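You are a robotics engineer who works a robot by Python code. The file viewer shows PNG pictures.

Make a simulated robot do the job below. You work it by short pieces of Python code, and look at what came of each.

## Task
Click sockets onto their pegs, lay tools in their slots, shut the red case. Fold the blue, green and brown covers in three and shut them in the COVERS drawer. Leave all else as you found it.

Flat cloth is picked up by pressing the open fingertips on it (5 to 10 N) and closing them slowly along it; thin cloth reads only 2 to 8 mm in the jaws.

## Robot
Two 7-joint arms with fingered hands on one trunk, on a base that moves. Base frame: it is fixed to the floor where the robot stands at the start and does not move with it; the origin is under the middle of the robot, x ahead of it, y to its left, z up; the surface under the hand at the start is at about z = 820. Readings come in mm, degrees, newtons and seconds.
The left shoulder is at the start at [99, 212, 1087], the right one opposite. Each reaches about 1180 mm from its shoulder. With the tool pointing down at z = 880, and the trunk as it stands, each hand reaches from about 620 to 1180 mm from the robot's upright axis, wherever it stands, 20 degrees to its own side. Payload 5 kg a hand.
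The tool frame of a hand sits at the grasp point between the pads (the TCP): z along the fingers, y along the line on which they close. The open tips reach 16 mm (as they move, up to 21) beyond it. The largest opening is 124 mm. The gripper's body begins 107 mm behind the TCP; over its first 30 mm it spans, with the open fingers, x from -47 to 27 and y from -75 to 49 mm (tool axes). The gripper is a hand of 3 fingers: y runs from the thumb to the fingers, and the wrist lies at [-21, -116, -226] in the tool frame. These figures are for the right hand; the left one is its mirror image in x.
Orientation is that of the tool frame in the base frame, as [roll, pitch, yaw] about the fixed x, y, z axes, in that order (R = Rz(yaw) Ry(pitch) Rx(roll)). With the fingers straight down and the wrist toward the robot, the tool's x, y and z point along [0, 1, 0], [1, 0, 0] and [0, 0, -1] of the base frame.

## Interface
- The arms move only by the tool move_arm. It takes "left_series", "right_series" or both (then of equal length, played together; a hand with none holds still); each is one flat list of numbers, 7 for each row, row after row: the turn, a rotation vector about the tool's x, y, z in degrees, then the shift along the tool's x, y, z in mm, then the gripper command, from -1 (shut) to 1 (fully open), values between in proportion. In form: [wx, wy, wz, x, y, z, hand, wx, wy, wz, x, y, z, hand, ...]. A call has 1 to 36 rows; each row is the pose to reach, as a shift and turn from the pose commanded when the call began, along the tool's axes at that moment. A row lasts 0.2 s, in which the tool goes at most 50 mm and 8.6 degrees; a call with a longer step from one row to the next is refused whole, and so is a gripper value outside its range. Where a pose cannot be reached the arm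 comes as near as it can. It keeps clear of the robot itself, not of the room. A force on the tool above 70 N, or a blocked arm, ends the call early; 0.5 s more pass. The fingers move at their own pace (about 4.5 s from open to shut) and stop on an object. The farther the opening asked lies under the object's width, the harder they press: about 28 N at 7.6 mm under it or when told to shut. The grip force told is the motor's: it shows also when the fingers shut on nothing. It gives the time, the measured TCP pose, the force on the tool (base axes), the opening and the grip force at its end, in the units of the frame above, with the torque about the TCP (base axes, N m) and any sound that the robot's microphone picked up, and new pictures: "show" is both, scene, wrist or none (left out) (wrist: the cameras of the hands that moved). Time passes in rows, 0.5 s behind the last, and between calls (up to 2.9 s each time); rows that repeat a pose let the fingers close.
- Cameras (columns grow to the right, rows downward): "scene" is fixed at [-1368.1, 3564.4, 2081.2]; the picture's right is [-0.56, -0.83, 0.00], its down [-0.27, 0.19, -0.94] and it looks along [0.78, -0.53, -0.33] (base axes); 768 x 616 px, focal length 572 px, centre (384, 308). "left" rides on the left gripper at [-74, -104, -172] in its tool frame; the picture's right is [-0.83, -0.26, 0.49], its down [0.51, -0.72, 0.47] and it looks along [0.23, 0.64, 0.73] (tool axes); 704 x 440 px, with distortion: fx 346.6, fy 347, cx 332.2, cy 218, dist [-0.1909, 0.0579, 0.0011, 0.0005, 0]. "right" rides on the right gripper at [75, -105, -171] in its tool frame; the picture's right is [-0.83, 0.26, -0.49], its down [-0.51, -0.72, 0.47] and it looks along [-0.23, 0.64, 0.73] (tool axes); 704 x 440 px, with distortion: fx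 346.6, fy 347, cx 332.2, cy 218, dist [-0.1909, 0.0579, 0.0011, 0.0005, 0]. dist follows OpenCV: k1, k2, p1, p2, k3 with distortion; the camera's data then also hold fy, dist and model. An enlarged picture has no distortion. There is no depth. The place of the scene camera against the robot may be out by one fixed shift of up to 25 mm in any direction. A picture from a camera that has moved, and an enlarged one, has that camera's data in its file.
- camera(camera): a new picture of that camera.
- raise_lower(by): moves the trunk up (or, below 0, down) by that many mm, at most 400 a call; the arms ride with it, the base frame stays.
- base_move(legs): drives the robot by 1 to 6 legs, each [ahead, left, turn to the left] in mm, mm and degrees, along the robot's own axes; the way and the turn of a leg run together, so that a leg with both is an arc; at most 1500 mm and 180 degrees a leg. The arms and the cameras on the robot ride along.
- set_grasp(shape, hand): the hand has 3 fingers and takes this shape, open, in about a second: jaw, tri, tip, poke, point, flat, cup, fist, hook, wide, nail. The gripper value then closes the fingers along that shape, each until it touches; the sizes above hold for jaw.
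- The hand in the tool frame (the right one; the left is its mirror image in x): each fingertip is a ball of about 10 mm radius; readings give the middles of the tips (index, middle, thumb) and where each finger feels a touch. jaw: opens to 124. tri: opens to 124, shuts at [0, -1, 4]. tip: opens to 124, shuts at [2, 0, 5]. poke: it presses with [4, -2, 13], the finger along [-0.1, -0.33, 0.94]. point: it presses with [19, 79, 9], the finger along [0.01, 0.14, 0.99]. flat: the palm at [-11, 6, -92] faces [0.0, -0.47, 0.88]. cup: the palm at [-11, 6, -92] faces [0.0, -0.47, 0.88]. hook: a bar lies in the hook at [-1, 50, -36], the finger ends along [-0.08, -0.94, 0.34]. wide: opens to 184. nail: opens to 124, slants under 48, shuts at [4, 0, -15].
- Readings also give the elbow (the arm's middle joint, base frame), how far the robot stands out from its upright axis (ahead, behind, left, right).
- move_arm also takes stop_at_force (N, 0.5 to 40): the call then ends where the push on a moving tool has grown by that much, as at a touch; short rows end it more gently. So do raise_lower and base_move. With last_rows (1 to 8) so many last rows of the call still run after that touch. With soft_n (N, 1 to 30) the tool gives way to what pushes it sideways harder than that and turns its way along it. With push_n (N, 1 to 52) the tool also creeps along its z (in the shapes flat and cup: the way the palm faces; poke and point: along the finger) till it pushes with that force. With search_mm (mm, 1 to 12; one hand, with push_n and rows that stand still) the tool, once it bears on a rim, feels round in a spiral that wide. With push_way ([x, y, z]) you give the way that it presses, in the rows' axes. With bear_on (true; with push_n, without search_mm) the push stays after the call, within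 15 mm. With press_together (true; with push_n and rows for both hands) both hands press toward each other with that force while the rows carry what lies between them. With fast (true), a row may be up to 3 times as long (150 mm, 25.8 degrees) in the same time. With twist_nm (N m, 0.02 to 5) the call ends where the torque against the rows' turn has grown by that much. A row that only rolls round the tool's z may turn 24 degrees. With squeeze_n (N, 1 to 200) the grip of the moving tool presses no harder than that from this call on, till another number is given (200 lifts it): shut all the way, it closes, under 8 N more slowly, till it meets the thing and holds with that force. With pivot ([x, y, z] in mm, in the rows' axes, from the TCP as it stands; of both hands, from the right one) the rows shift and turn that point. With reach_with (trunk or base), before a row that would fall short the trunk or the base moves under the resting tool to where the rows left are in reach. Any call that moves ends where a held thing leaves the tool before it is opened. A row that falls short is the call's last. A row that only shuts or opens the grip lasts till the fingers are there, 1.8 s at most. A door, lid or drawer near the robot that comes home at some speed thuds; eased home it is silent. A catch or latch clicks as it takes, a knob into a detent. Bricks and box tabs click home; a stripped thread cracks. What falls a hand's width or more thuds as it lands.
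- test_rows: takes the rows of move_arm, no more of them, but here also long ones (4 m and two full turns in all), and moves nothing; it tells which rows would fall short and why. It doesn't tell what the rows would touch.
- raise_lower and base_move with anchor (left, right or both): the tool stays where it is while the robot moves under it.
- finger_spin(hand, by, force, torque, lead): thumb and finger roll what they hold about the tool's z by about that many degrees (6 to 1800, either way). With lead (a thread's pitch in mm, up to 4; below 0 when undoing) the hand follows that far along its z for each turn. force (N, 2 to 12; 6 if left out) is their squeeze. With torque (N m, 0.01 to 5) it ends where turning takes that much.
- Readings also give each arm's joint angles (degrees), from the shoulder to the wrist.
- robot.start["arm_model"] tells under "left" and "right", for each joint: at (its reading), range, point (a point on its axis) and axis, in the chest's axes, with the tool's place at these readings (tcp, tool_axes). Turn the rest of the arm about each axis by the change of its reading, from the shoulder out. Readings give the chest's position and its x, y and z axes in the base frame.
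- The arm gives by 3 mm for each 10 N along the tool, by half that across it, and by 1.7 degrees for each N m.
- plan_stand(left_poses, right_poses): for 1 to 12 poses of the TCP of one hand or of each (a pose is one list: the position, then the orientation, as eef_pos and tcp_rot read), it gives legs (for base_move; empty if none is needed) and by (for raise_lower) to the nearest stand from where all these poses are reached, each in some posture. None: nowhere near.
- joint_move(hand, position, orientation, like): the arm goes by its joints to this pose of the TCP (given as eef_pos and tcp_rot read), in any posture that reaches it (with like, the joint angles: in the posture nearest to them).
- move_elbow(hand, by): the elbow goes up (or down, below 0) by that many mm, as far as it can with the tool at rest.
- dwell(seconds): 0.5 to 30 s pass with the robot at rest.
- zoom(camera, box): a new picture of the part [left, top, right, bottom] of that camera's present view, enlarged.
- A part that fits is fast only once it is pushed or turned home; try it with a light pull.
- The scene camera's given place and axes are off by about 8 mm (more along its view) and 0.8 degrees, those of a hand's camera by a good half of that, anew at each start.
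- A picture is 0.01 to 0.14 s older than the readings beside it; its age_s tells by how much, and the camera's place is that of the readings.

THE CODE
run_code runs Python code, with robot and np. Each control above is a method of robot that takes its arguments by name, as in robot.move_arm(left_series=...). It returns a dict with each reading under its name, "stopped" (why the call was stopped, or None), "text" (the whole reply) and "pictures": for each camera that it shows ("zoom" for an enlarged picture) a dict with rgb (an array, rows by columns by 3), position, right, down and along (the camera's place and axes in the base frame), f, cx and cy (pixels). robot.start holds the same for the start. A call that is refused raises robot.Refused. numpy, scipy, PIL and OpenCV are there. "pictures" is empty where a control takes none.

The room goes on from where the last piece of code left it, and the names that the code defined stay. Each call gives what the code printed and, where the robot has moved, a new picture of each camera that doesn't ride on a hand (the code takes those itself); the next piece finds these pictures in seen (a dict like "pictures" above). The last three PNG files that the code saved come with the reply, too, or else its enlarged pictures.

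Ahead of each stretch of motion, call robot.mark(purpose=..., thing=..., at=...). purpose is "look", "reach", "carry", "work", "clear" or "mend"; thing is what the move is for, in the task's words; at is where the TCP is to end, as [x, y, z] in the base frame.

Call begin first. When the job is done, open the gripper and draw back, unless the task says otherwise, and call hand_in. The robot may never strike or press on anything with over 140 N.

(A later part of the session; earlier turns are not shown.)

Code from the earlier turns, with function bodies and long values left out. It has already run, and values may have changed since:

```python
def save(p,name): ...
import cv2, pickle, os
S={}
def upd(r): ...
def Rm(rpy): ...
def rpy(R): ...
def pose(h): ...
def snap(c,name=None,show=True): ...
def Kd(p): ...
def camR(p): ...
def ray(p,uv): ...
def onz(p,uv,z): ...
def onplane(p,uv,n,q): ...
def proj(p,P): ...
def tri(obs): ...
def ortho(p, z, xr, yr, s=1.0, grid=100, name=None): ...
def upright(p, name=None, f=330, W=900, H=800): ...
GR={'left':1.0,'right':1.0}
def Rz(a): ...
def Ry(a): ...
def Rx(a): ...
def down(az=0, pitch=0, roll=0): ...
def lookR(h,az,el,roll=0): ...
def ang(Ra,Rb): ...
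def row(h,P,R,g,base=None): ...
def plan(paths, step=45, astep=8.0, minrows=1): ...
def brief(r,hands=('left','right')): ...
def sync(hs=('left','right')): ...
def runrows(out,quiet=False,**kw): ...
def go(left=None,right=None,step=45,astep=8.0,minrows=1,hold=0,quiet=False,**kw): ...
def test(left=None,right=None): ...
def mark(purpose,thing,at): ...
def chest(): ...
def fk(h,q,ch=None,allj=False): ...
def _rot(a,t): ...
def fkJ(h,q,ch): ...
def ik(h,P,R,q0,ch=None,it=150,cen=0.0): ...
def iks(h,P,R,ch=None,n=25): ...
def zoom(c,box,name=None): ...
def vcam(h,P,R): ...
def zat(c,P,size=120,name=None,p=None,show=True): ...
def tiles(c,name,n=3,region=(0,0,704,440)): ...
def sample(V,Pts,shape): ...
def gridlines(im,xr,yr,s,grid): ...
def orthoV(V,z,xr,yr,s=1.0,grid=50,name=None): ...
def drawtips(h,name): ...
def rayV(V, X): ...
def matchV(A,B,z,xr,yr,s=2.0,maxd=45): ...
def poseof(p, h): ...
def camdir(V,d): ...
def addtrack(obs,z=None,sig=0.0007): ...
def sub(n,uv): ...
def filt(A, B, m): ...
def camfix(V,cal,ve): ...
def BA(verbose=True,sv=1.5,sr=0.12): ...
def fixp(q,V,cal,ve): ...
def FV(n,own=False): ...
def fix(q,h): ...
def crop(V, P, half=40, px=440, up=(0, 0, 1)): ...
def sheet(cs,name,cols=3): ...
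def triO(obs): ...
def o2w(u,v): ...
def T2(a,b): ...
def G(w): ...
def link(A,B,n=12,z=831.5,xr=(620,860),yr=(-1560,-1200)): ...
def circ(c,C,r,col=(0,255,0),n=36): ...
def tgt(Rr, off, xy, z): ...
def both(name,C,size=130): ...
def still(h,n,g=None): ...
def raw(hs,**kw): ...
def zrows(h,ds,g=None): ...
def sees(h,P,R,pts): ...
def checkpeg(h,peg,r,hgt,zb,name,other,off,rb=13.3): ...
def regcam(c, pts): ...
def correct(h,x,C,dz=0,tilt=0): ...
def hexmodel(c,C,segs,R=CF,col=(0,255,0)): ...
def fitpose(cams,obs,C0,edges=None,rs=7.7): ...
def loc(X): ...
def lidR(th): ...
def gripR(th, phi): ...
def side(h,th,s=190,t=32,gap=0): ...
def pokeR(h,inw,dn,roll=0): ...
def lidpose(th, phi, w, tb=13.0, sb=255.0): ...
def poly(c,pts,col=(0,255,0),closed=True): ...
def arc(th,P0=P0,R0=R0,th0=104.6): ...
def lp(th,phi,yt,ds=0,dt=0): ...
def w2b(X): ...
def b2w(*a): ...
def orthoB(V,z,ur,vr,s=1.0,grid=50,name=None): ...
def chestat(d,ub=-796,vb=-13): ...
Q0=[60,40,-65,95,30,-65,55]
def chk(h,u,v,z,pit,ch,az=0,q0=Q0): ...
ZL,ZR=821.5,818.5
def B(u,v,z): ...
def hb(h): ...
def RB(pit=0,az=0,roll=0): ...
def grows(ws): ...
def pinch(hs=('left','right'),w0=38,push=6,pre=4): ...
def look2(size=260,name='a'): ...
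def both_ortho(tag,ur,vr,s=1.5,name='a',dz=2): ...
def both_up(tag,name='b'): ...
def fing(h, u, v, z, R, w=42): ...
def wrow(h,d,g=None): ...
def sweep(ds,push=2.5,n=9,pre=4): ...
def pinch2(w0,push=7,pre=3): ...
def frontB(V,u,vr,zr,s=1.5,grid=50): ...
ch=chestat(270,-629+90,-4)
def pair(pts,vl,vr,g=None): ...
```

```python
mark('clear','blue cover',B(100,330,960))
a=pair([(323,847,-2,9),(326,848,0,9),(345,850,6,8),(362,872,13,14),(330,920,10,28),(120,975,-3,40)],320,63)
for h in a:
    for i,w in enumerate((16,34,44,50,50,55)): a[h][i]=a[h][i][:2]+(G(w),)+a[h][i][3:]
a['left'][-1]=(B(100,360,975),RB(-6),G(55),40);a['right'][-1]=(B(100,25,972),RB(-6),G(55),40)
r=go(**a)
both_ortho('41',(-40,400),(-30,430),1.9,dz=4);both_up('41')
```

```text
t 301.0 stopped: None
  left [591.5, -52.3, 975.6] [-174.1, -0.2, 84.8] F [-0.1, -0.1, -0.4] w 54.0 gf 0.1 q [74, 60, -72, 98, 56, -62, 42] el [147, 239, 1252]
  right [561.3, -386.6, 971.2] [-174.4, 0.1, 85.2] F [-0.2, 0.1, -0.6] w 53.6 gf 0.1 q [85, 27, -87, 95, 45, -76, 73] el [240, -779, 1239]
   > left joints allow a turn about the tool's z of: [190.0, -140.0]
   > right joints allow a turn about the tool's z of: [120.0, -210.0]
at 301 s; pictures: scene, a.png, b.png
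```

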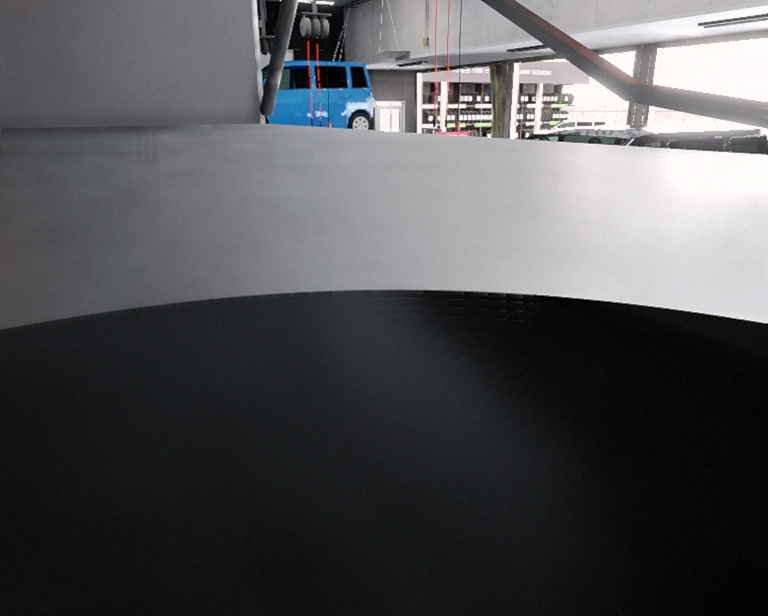

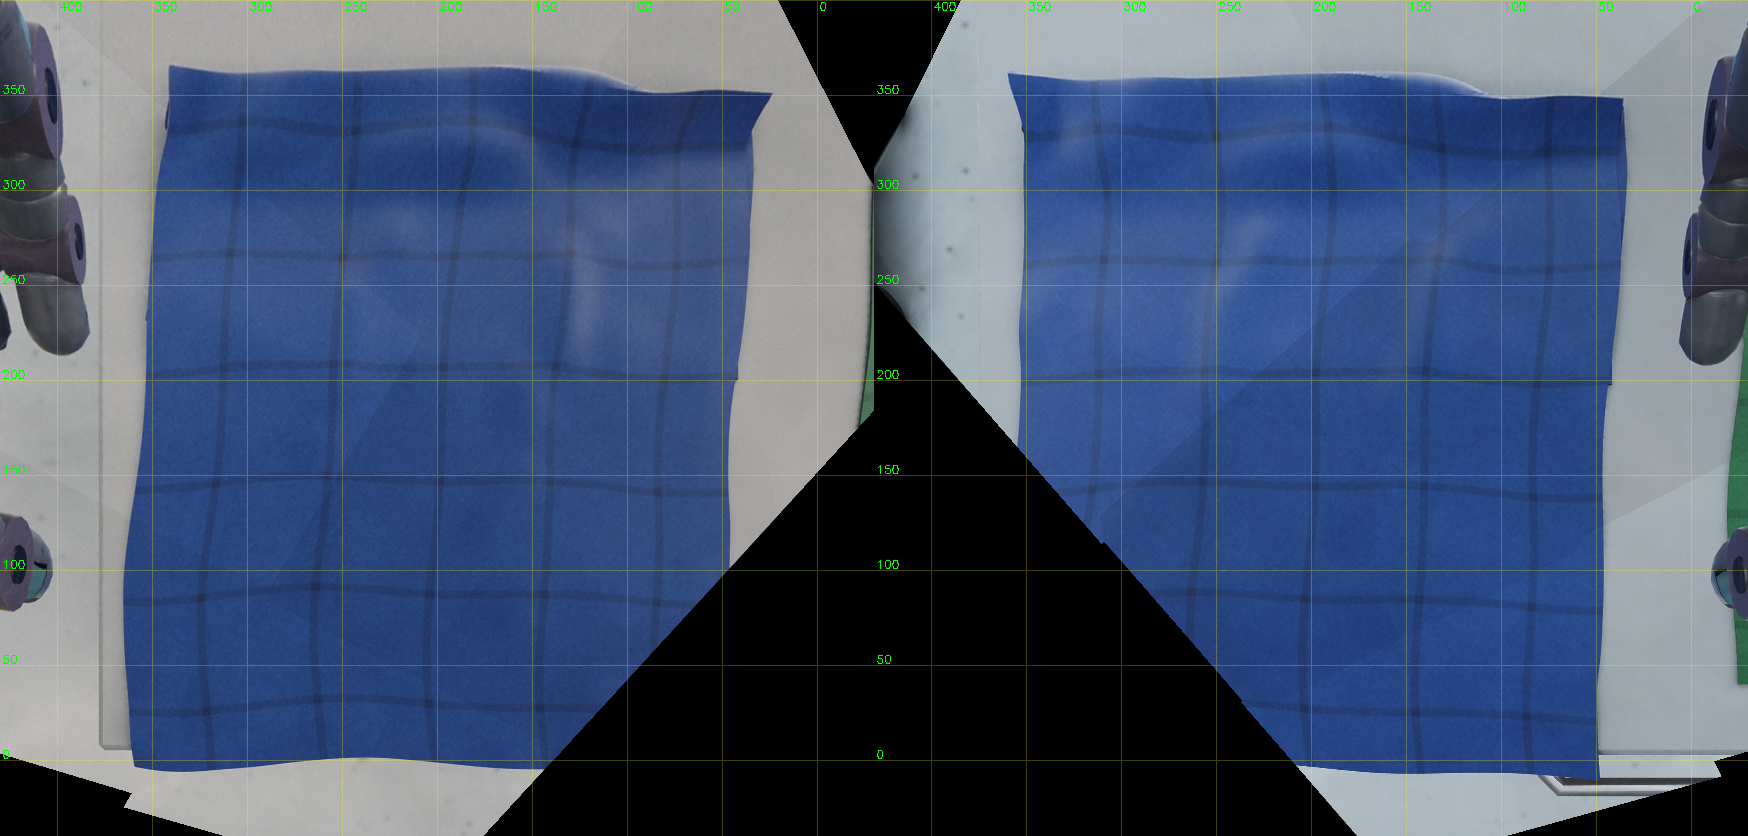

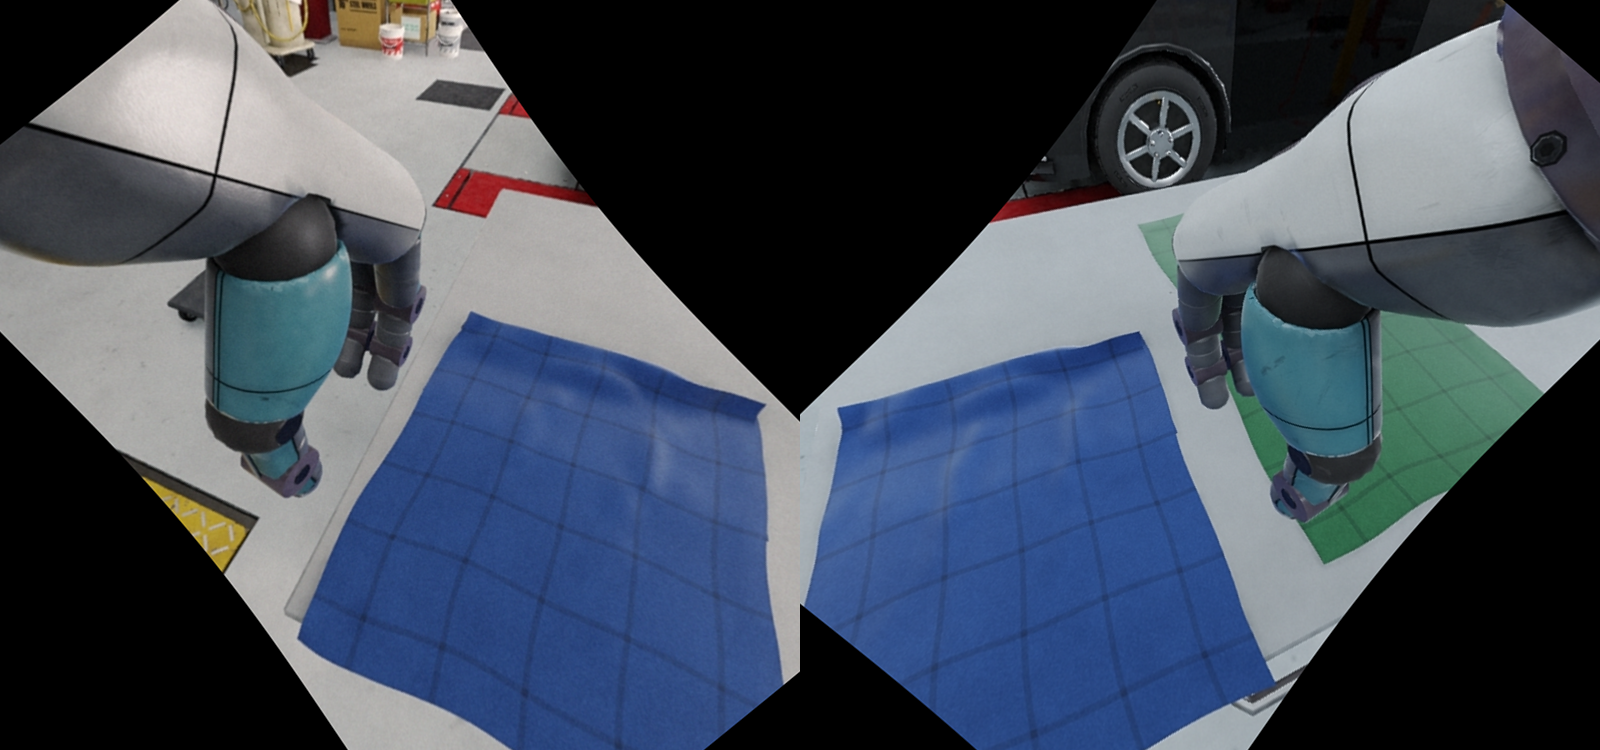

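```python
for h,v in(('left',322),('right',70)): print([(u,p,chk(h,u,v,z,p,chest(),0,S[h+'_joint angles'])[0]) for u,z,p in((430,1235,25),(430,1200,30),(270,1030,30),(50,846,40))])
mark('mend','blue cover',B(175,325,838))
go(left=[(B(168,330,880),RB(0),G(48),26),(B(175,326,ZL+22),RB(0),G(48),14)],right=[(B(165,70,877),RB(0),G(48),26),(B(172,74,ZR+22),RB(0),G(48),14)],quiet=True)
r=pinch2({'left':48,'right':48})
mark('work','blue cover',B(55,322,846))
r=go(**pair([(175,858,0,10),(182,900,2,20)],325,73))
assert not r['stopped']
r=go(**pair([(260,1060,12,34),(370,1200,22,34),(425,1240,26,22)],324,72));sync()
tiles('left','L42',2);tiles('right','R42',2);both_up('42')
```

```text
[(430, 25, 52), (430, 30, 56), (270, 30, 55), (50, 40, 38)]
[(430, 25, 26), (430, 30, 28), (270, 30, 40), (50, 40, 44)]
t 305.1 stopped: None
  left [664.8, -93.9, 838.1] [179.6, -0.1, 84.8] F [0.5, 0.8, 6.5] w 47.9 gf 0.0 q [67, 48, -74, 80, 44, -46, 45] el [191, 168, 1178]
  right [639.3, -343.5, 835.2] [179.3, -0.1, 85.2] F [0.7, -1.1, 9.3] w 47.5 gf 0.0 q [77, 15, -91, 73, 33, -62, 74] el [252, -688, 1173]
   > left_mean force: [0.08, 0.2, 2.42]
   > left_touch: [-, -, [-4.8, -39.8, 16.4]]
   > right_mean force: [0.1, -0.38, 3.88]
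   > right_touch: [-, -, [5.1, -39.2, 15.8]]
   > left joints allow a turn about the tool's z of: [100.0, -140.0]
   > right joints allow a turn about the tool's z of: [90.0, -110.0]
t 309.4 stopped: None
  left [664.5, -93.6, 837.3] [179.5, 0.2, 84.8] F [-0.8, 0.0, 9.8] w 6.5 gf 28.0 q [67, 48, -74, 80, 44, -46, 45] el [190, 168, 1177]
  right [639.0, -343.4, 834.5] [179.5, -0.3, 85.2] F [0.3, -0.1, 8.8] w 5.1 gf 27.9 q [77, 15, -91, 73, 33, -62, 74] el [252, -688, 1171]
   > left_mean force: [-0.19, -0.11, 6.88]
   > right_mean force: [0.28, 0.15, 6.55]
   > left joints allow a turn about the tool's z of: [100.0, -140.0]
   > right joints allow a turn about the tool's z of: [90.0, -110.0]
left [176.  325.5 837.3] [[-9.0, 12.6, 3.8], [15.2, 6.2, 1.4], [0.6, -3.9, -0.1]]
right [173.   74.4 834.5] [[8.8, 9.8, 4.4], [-15.2, 9.3, 3.4], [0.3, -5.5, 0.0]]
t 311.9 stopped: None
  left [670.9, -94.1, 895.8] [178.5, -0.5, 84.9] F [-0.6, -1.8, -0.4] w 3.0 gf 27.6 q [70, 50, -72, 85, 44, -51, 44] el [190, 180, 1198]
  right [647.0, -346.0, 892.2] [178.4, 0.2, 84.6] F [0.0, 1.5, -0.4] w 2.7 gf 28.5 q [80, 17, -90, 77, 34, -66, 74] el [259, -701, 1198]
   > left joints allow a turn about the tool's z of: [120.0, -160.0]
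   > right joints allow a turn about the tool's z of: [100.0, -120.0]
t 316.3 stopped: None
  left [915.7, -119.0, 1234.7] [154.5, -0.5, 85.1] F [-1.5, -1.5, -0.5] w 3.0 gf 28.4 q [92, 33, -66, 55, 48, -43, 27] el [304, 61, 1314]
  right [891.5, -368.6, 1231.9] [154.1, 0.1, 84.7] F [0.2, 1.8, -0.8] w 2.7 gf 28.1 q [100, 4, -83, 45, 35, -50, 58] el [309, -600, 1357]
   > left joints allow a turn about the tool's z of: [50.0, -80.0]
   > right joints allow a turn about the tool's z of: [40.0, -50.0]
at 319 s; pictures: scene, b.png
```

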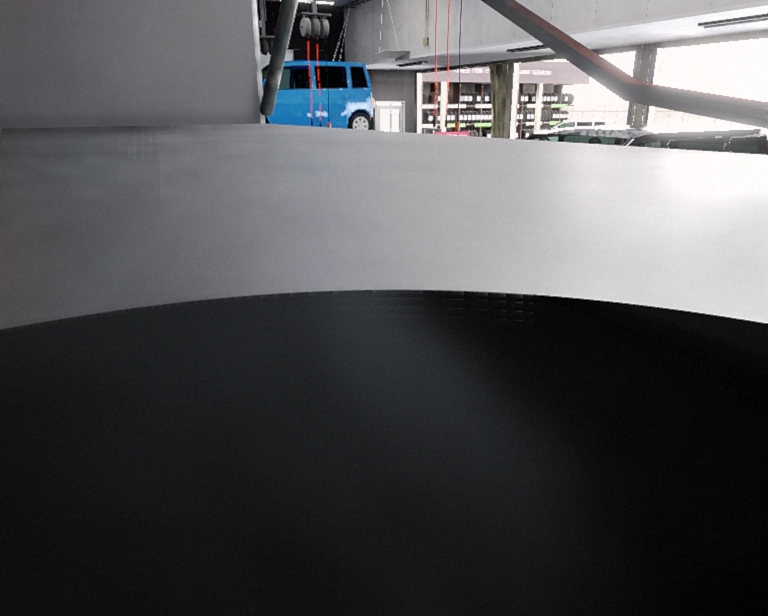

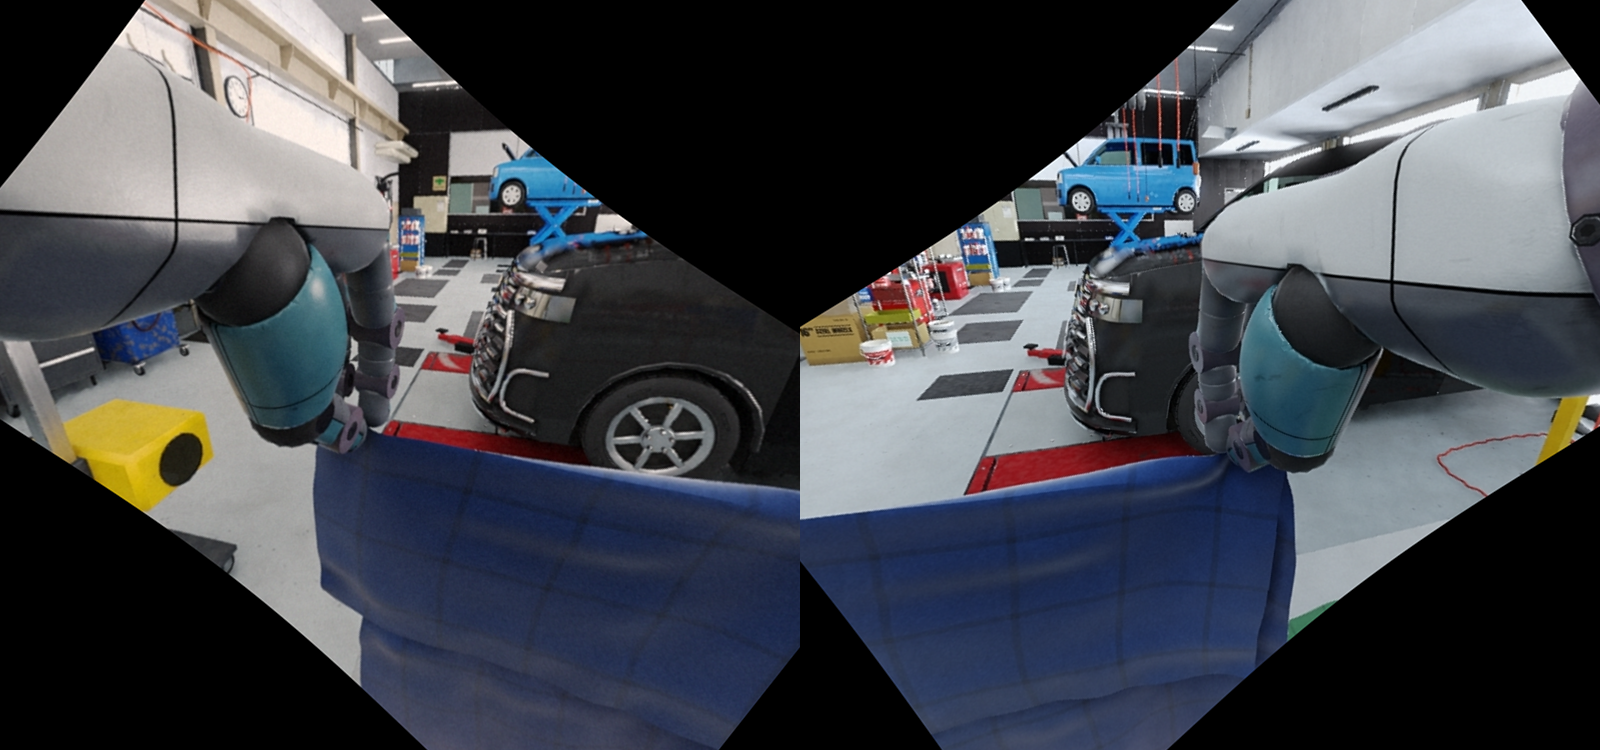

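```python
r=go(**pair([(421,1190,26,22),(392,1152,27,20),(215,992,30,22),(95,872,34,18),(66,849,36,10)],322,71))
assert not r['stopped']
mark('clear','blue cover',B(0,322,930))
a=pair([(64,851,36,9),(58,855,36,9),(30,860,36,10),(-10,880,30,22),(10,960,2,30)],322,71)
for h in a:
    for i,w in enumerate((14,30,38,44,50)): a[h][i]=a[h][i][:2]+(G(w),)+a[h][i][3:]
a['left'][-1]=(B(15,350,962),RB(0),G(50),30);a['right'][-1]=(B(15,35,958),RB(0),G(50),30)
r=go(**a)
both_ortho('43',(-20,450),(-30,430),1.8,dz=4);both_up('43')
```

```text
t 326.6 stopped: None
  left [553.9, -87.3, 849.3] [144.1, 0.4, 84.5] F [-1.5, -1.4, -0.3] w 3.0 gf 27.9 q [29, 57, -50, 105, -30, -38, 93] el [15, 236, 1098]
  right [530.5, -337.3, 848.5] [144.4, 0.0, 84.9] F [0.1, 1.9, -0.3] w 0.0 gf 28.1 q [67, 23, -99, 98, -20, -79, 103] el [191, -744, 1103]
   > left joints allow a turn about the tool's z of: [300.0, -230.0]
   > right joints allow a turn about the tool's z of: [150.0, -110.0]
t 330.1 stopped: None
  left [505.6, -53.5, 960.2] [-180.0, 0.1, 84.7] F [-0.5, -0.5, -0.4] w 48.5 gf 0.1 q [54, 68, -57, 114, 43, -60, 50] el [67, 277, 1223]
  right [476.9, -369.0, 958.9] [-179.7, 0.1, 84.7] F [-0.1, 0.5, -0.6] w 47.7 gf 0.1 q [77, 29, -84, 110, 32, -85, 81] el [211, -796, 1190]
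   > left joints allow a turn about the tool's z of: [210.0, -120.0]
   > right joints allow a turn about the tool's z of: [90.0, -240.0]
at 330 s; pictures: scene, a.png, b.png
```

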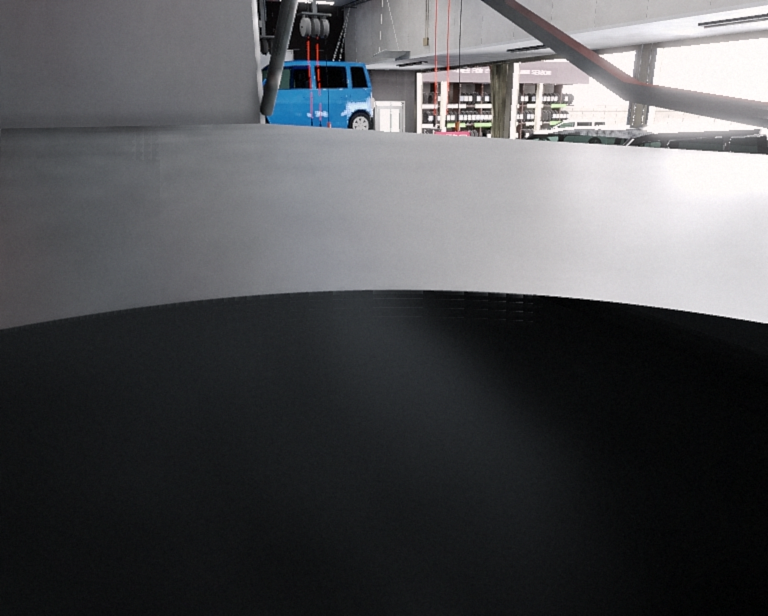

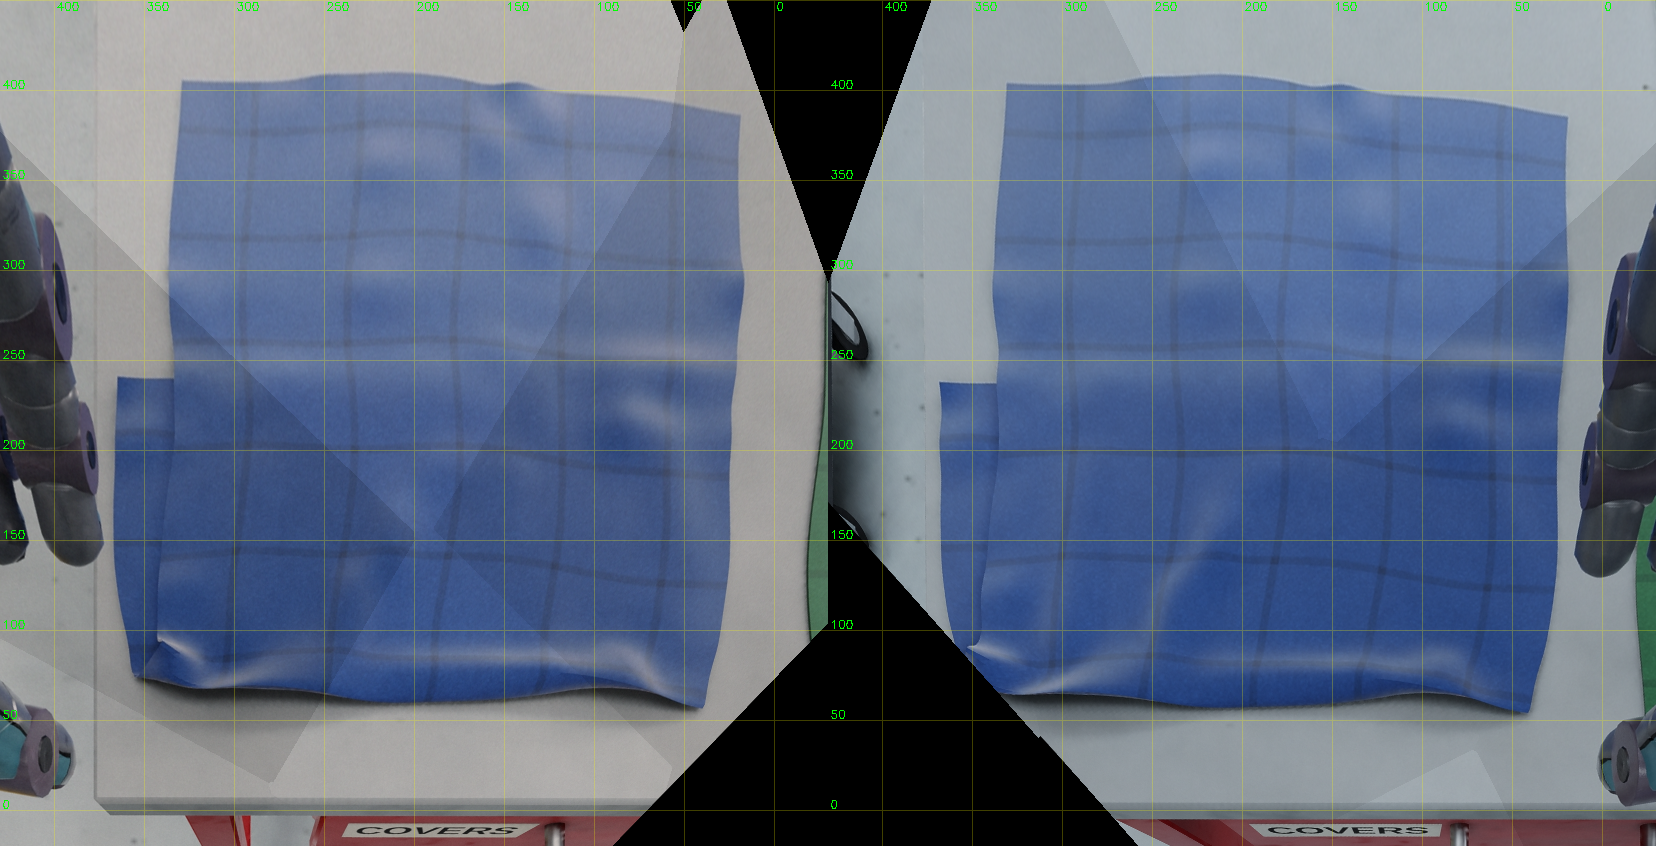

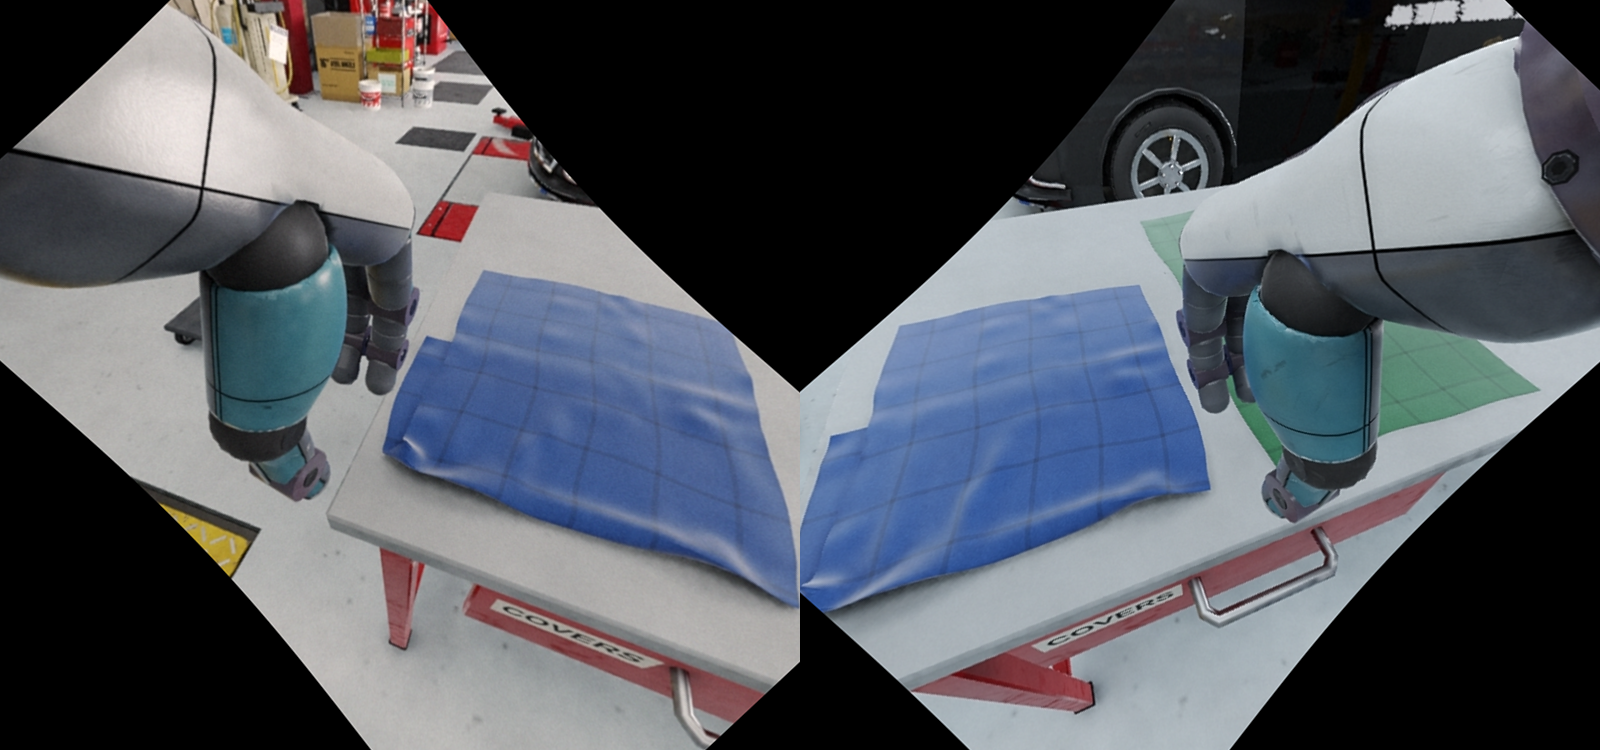

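```python
both_ortho('44',(-100,700),(-800,420),0.7,'a')
both_up('44')
print(hb('left'),hb('right'),S['robot x, y, heading'],S['trunk travel left (down, up)'],S['stands out'],S['chest position'])
```

```text
[ 14.1 351.2 960.2] [ 13.9  34.4 958.9] [-166.7, -349.5, -5.0] [-545.0, 18.0] [730.0, 260.0, 730.0, 490.0] [-169.0, -346.0, 1366.9]
at 330 s; pictures: a.png, b.png
```

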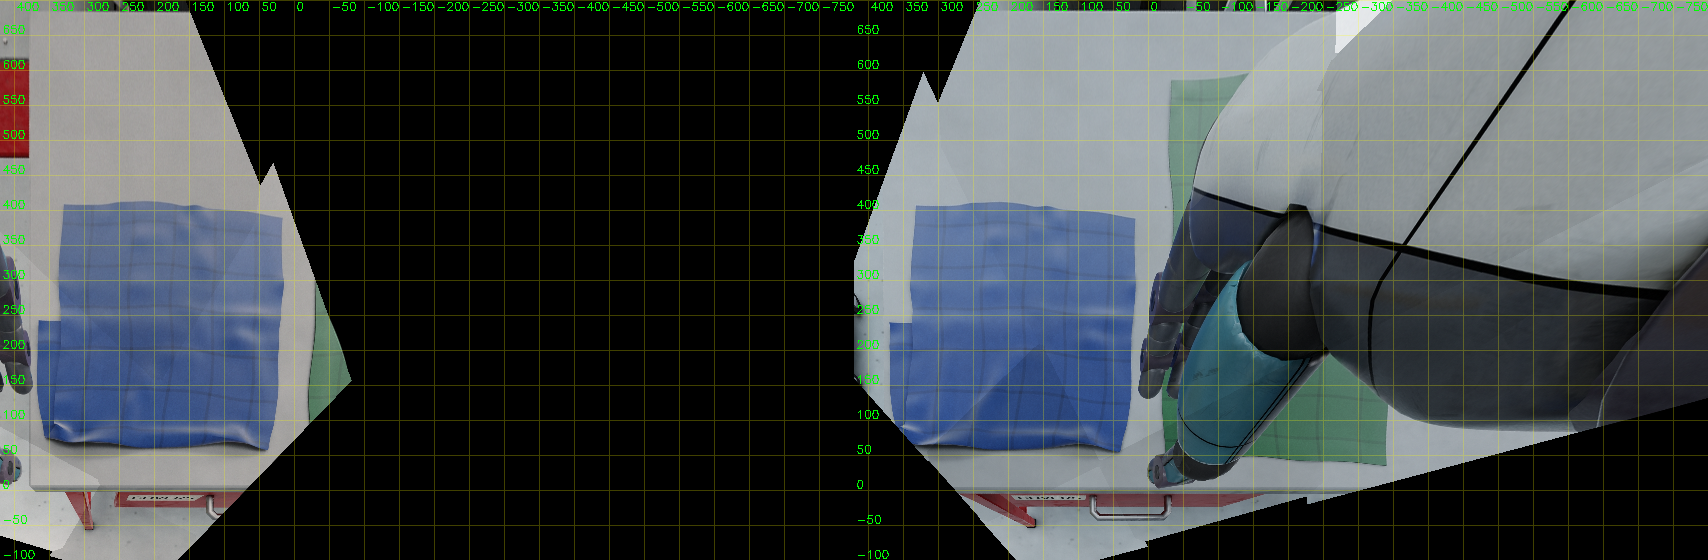

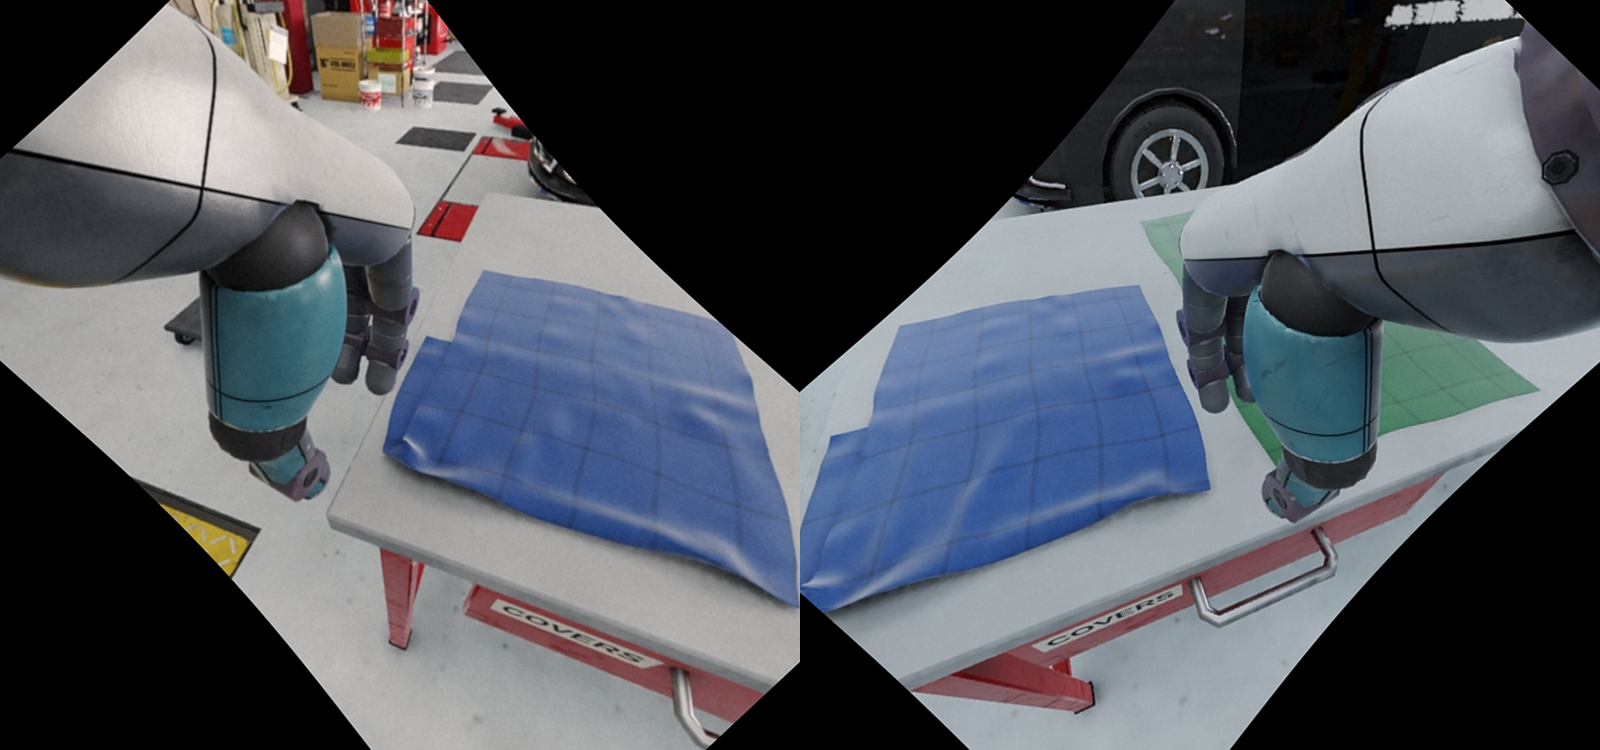

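```python
print(Q0, np.round(S['left_joint angles']), np.round(S['right_joint angles']))
print(w2b(chest()[0]), chest()[1].round(2))
for ub in (-700,-750,-800):
  for d in (270,200,130,60):
    ch=chestat(d,ub,-4)
    print(ub,d,'handle',[chk('right',u,-20,728,50,ch) for u in(-24,-200,-380)],'ridge',chk('left',226,305,843,0,ch),chk('right',210,78,840,0,ch),chk('left',226,305,1060,0,ch),
      'drawer',[chk('left',u,115,z,p,ch) for u,z,p in((-40,900,0),(-40,830,0),(-200,665,25),(-260,665,10))])
```

```text
[60, 40, -65, 95, 30, -65, 55] [ 54.  68. -57. 114.  43. -60.  50.] [ 77.  29. -84. 110.  32. -85.  81.]
[-631.5   -0.7 1366.9] [[ 1.   0.1  0.2]
 [-0.1  1.  -0. ]
 [-0.2  0.   1. ]]
-700 270 handle [(44, 928), (45, 925), (38, 944)] ridge (51, 1148) (25, 1144) (51, 1242) drawer [(33, 1128), (39, 1086), (39, 968), (31, 991)]
-700 200 handle [(47, 861), (33, 860), (26, 887)] ridge (59, 1096) (31, 1087) (46, 1202) drawer [(26, 1103), (30, 1051), (27, 916), (20, 936)]
-700 130 handle [(36, 795), (22, 793), (16, 828)] ridge (53, 1049) (34, 1044) (40, 1165) drawer [(21, 1089), (23, 1028), (17, 859), (10, 876)]
-700 60 handle [(26, 728), (12, 720), (7, 767)] ridge (47, 1006) (37, 1013) (35, 1129) drawer [(16, 1080), (18, 1016), (7, 794), (0, 807)]
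-750 270 handle [(42, 934), (48, 923), (39, 937)] ridge (32, 1169) (14, 1192) (51, 1251) drawer [(41, 1129), (46, 1089), (43, 964), (35, 989)]
-750 200 handle [(45, 865), (36, 858), (27, 877)] ridge (49, 1107) (25, 1113) (48, 1207) drawer [(34, 1102), (37, 1053), (31, 912), (24, 935)]
-750 130 handle [(41, 801), (25, 790), (17, 815)] ridge (56, 1055) (29, 1059) (42, 1167) drawer [(28, 1085), (30, 1027), (21, 856), (14, 878)]
-750 60 handle [(31, 736), (15, 718), (7, 749)] ridge (49, 1009) (32, 1018) (37, 1129) drawer [(24, 1072), (25, 1011), (11, 794), (5, 817)]
-800 270 handle [(39, 943), (47, 923), (40, 931)] ridge (-34, 1199) (-48, 1196) (30, 1278) drawer [(45, 1132), (50, 1094), (48, 962), (40, 989)]
-800 200 handle [(43, 872), (40, 857), (29, 869)] ridge (28, 1137) (-3, 1169) (42, 1223) drawer [(40, 1101), (44, 1055), (36, 910), (29, 936)]
-800 130 handle [(46, 808), (29, 790), (18, 804)] ridge (45, 1071) (22, 1087) (45, 1177) drawer [(36, 1080), (38, 1026), (25, 855), (19, 881)]
-800 60 handle [(37, 746), (19, 719), (8, 735)] ridge (51, 1018) (27, 1034) (39, 1135) drawer [(31, 1064), (32, 1006), (15, 797), (9, 826)]
at 330 s; pictures: none, as the robot has not moved
```

```python
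mark('reach','COVERS drawer handle',B(-24,0,728))
r=upd(robot.base_move(legs=[[-170,0,0]]));brief(r);sync()
print(hb('left'),hb('right'),w2b(np.array(S['robot x, y, heading'][:2])),S['robot x, y, heading'])
Rh=RB(48);zt=Rh[:,2]
Pb=B(-24,0,728)
t=test(right=[(Pb-zt*70,Rh),(Pb,Rh),(B(-200,0,728),Rh),(B(-300,0,728),Rh),(B(-350,0,728),Rh),(B(-400,0,728),Rh)])
both_up('45')
```

```text
t 332.2 stopped: None
  left [338.9, -39.7, 960.2] [180.0, 0.1, 84.6] F [-0.4, -0.4, -0.3] w 48.5 gf 0.1 q [54, 68, -57, 114, 43, -60, 50] el [-99, 292, 1223]
  right [309.9, -355.0, 958.5] [-179.8, 0.1, 84.6] F [0.0, 0.2, -0.8] w 47.7 gf 0.1 q [77, 29, -85, 110, 32, -85, 81] el [43, -782, 1190]
[-153.1  350.   960.2] [-153.7   33.3  958.5] [-798.7   -1.9] [-335.6, -332.2, -5.1]
every row is in reach
right fingertips at the last pose, as now bent (base frame): [[88.0, -360.0, 751.0], [86.0, -384.0, 751.0], [40.0, -364.0, 700.0]]
Traceback (most recent call last):
  File "code104", line 8, in <module>
    both_up('45')
    ~~~~~~~^^^^^^
  File "code86", line 8, in both_up
    def both_up(tag,name='b'): sheet([upright(FV(n+tag,True)['p'],f=380,W=800,H=750) for n in('L','R')],name,2)
                                              ~~^^^^^^^^^^^^
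  File "code16", line 7, in FV
    V=VIEWS[n];ve=np.zeros(6) if own or n not in VERR else VERR[n];cal=CAL[V['hand']]
      ~~~~~^^^
KeyError: 'L45'
at 332 s; pictures: scene
```

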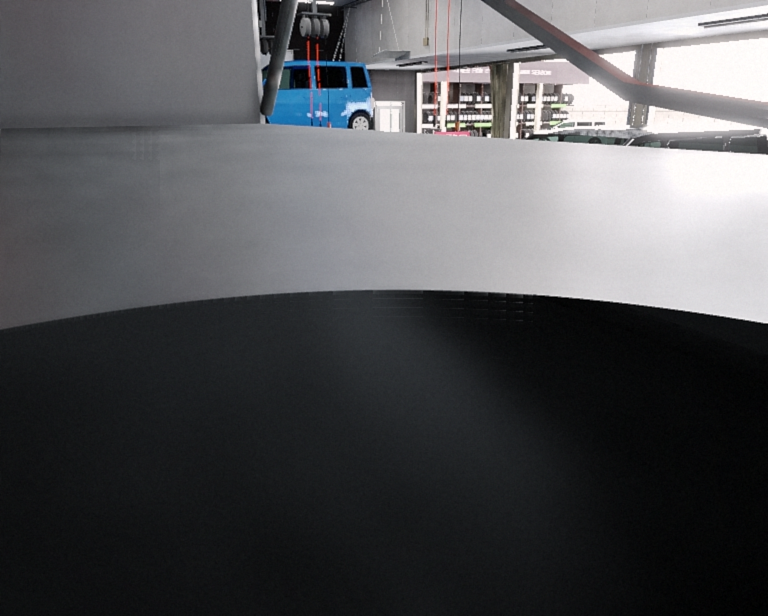

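```python
tiles('right','R45',3);tiles('left','L45',3)
Pb=B(-24,-3,728)
r=go(right=[(Pb-zt*70,Rh,G(44),40)])
tiles('right','R46',3)
print(hb('right'),S['right_fingertips'])
sheet([crop(FV('R45',True),B(-24,0,728),120,600),crop(FV('R46',True),B(-24,0,728),120,600),crop(FV('L45',True),B(-24,0,728),120,600)],'a',3)
sheet([frontB('R46',-24,(-110,110),(670,790),3,20),frontB('R45',-24,(-110,110),(670,790),3,20)],'b',2)
```

```text
t 334.1 stopped: None
  right [384.0, -398.2, 775.1] [132.2, 0.1, 85.2] F [0.1, 0.4, 0.1] w 44.5 gf 0.1 q [59, 25, -100, 86, -43, -73, 116] el [-25, -747, 1061]
   > right joints allow a turn about the tool's z of: [160.0, -120.0]
[-76.   -3.  775.1] [[8.6, 32.1, 4.8], [-15.5, 31.3, 4.4], [0.4, -32.6, 1.6]]
at 334 s; pictures: scene, a.png, b.png
```

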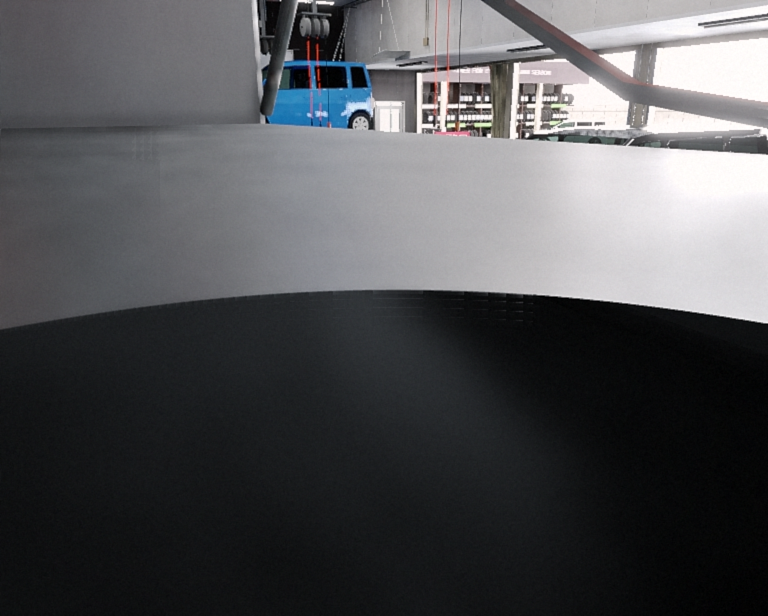

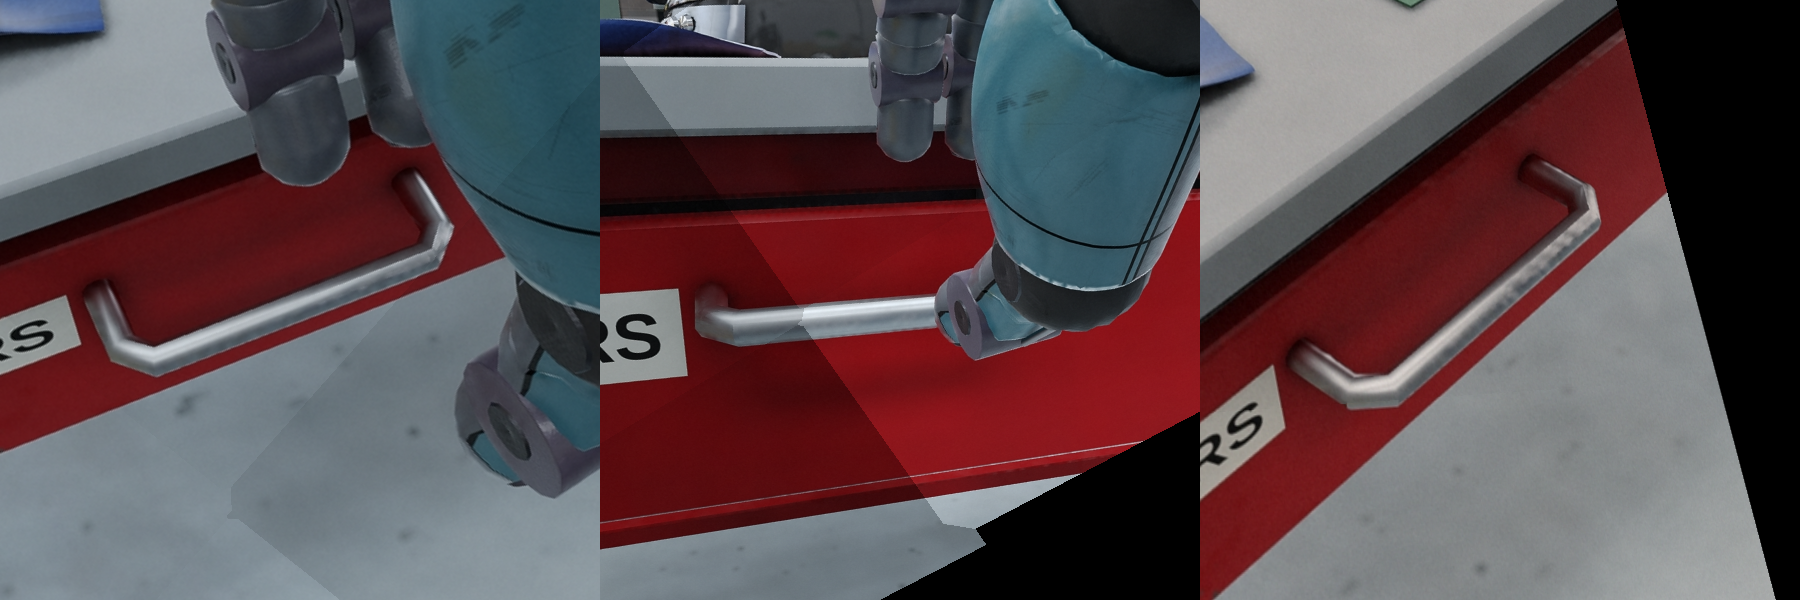

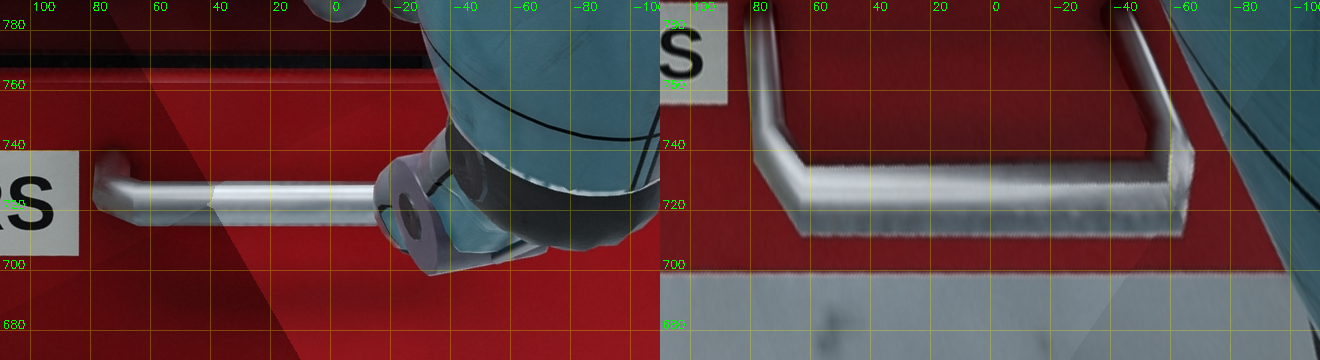

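```python
Pb=B(-23,-3,721)
mark('reach','COVERS drawer handle',Pb)
r=go(right=[(Pb-zt*25,Rh,G(36),25),(Pb,Rh,G(36),8)],stop_at_force=8)
print(hb('right'))
if not r['stopped']:
    r=raw(['right'],right_series=grows([18,0,0]));GR['right']=-1
    print(hb('right'),S['right_fingertips'],S.get('right_touch'))
tiles('left','L47',2)
sheet([zat('right',pose('right')[0],300)['rgb'][:430,:700],cv2.resize(crop(FV('L47',True),B(-24,0,728),120,600)['rgb'],(700,700))[135:565]],'a',2)
```

```text
t 337.5 stopped: None
  right [436.3, -403.0, 720.5] [132.1, 0.2, 85.1] F [-1.1, 0.2, -0.7] w 35.3 gf 0.0 q [58, 19, -100, 70, -45, -66, 124] el [-14, -700, 1043]
   > right_touch: [-, [-15.9, 67.0, -29.8], -]
   > right joints allow a turn about the tool's z of: [150.0, -320.0]
[-23.5  -3.1 720.5]
t 340.1 stopped: None
  right [439.0, -403.6, 717.2] [132.4, 0.1, 85.0] F [6.2, -0.5, -1.5] w 5.5 gf 28.1 q [58, 19, -100, 70, -45, -66, 124] el [-14, -698, 1043]
   > left_mean force: [-0.39, -0.2, -0.33]
   > right_mean force: [1.25, 0.19, -0.12]
   > right_touch: [[10.2, 5.5, -4.7], [-15.3, 3.3, -3.1], [1.1, -7.8, -6.1]]
   > right joints allow a turn about the tool's z of: [150.0, -320.0]
[-20.8  -3.5 717.2] [[8.9, 7.0, 3.4], [-15.2, 6.9, 3.5], [1.5, -12.3, 1.5]] [[10.2, 5.5, -4.7], [-15.3, 3.3, -3.1], [1.1, -7.8, -6.1]]
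at 340 s; pictures: scene, a.png
```

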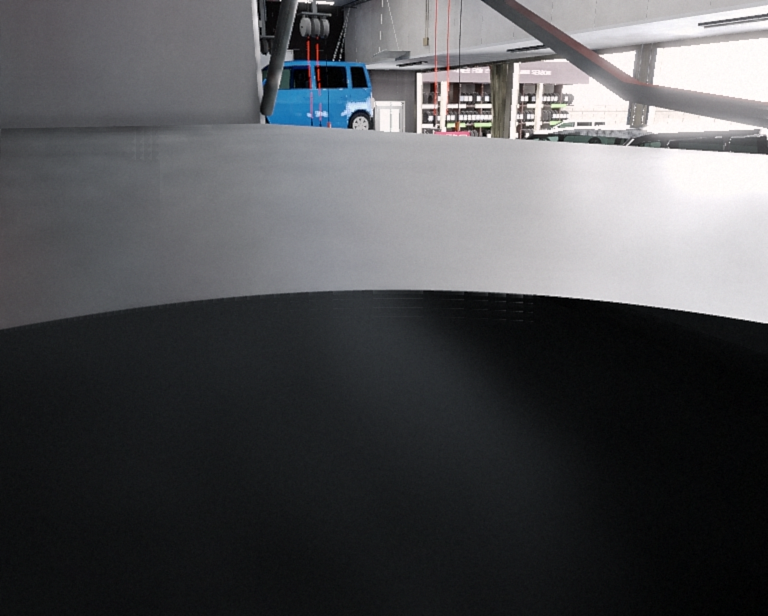

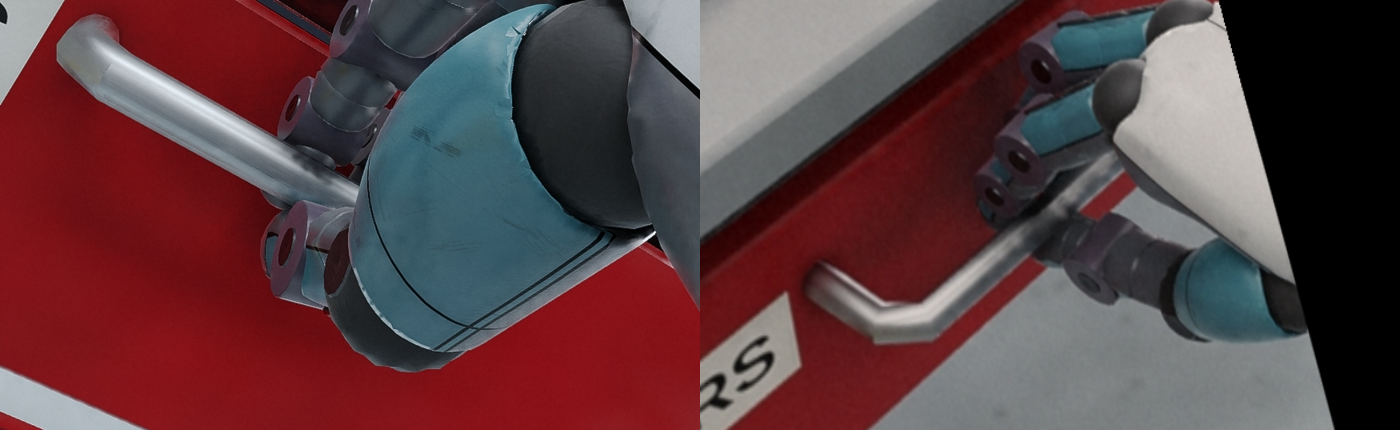

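```python
p0=hb('right').copy()
mark('work','COVERS drawer',B(-400,p0[1],p0[2]))
rows=[x for k in range(1,20) for x in wrow('right',[-20*k,0,0])]
r=raw(['right'],right_series=rows,stop_at_force=25,soft_n=8)
print(hb('right'),S['right_fingertips'],S.get('right_touch'))
tiles('left','L48',3);tiles('right','R48',3);both_up('48')
```

```text
t 355.7 stopped: None
  right [60.8, -370.2, 715.8] [132.3, -0.3, 84.7] F [6.2, -3.9, -1.9] w 0.2 gf 28.2 q [33, 31, -101, 104, -67, -92, 110] el [-203, -773, 963]
   > right_touch: [[11.0, 4.8, -8.6], [-15.8, 2.8, -6.0], [0.8, -5.7, -8.9]]
   > right joints allow a turn about the tool's z of: [110.0, -280.0]
[-400.4   -4.2  715.8] [[9.2, 4.5, 4.9], [-15.1, 2.2, 1.7], [1.4, -9.4, 2.2]] [[11.0, 4.8, -8.6], [-15.8, 2.8, -6.0], [0.8, -5.7, -8.9]]
at 356 s; pictures: scene, b.png
```

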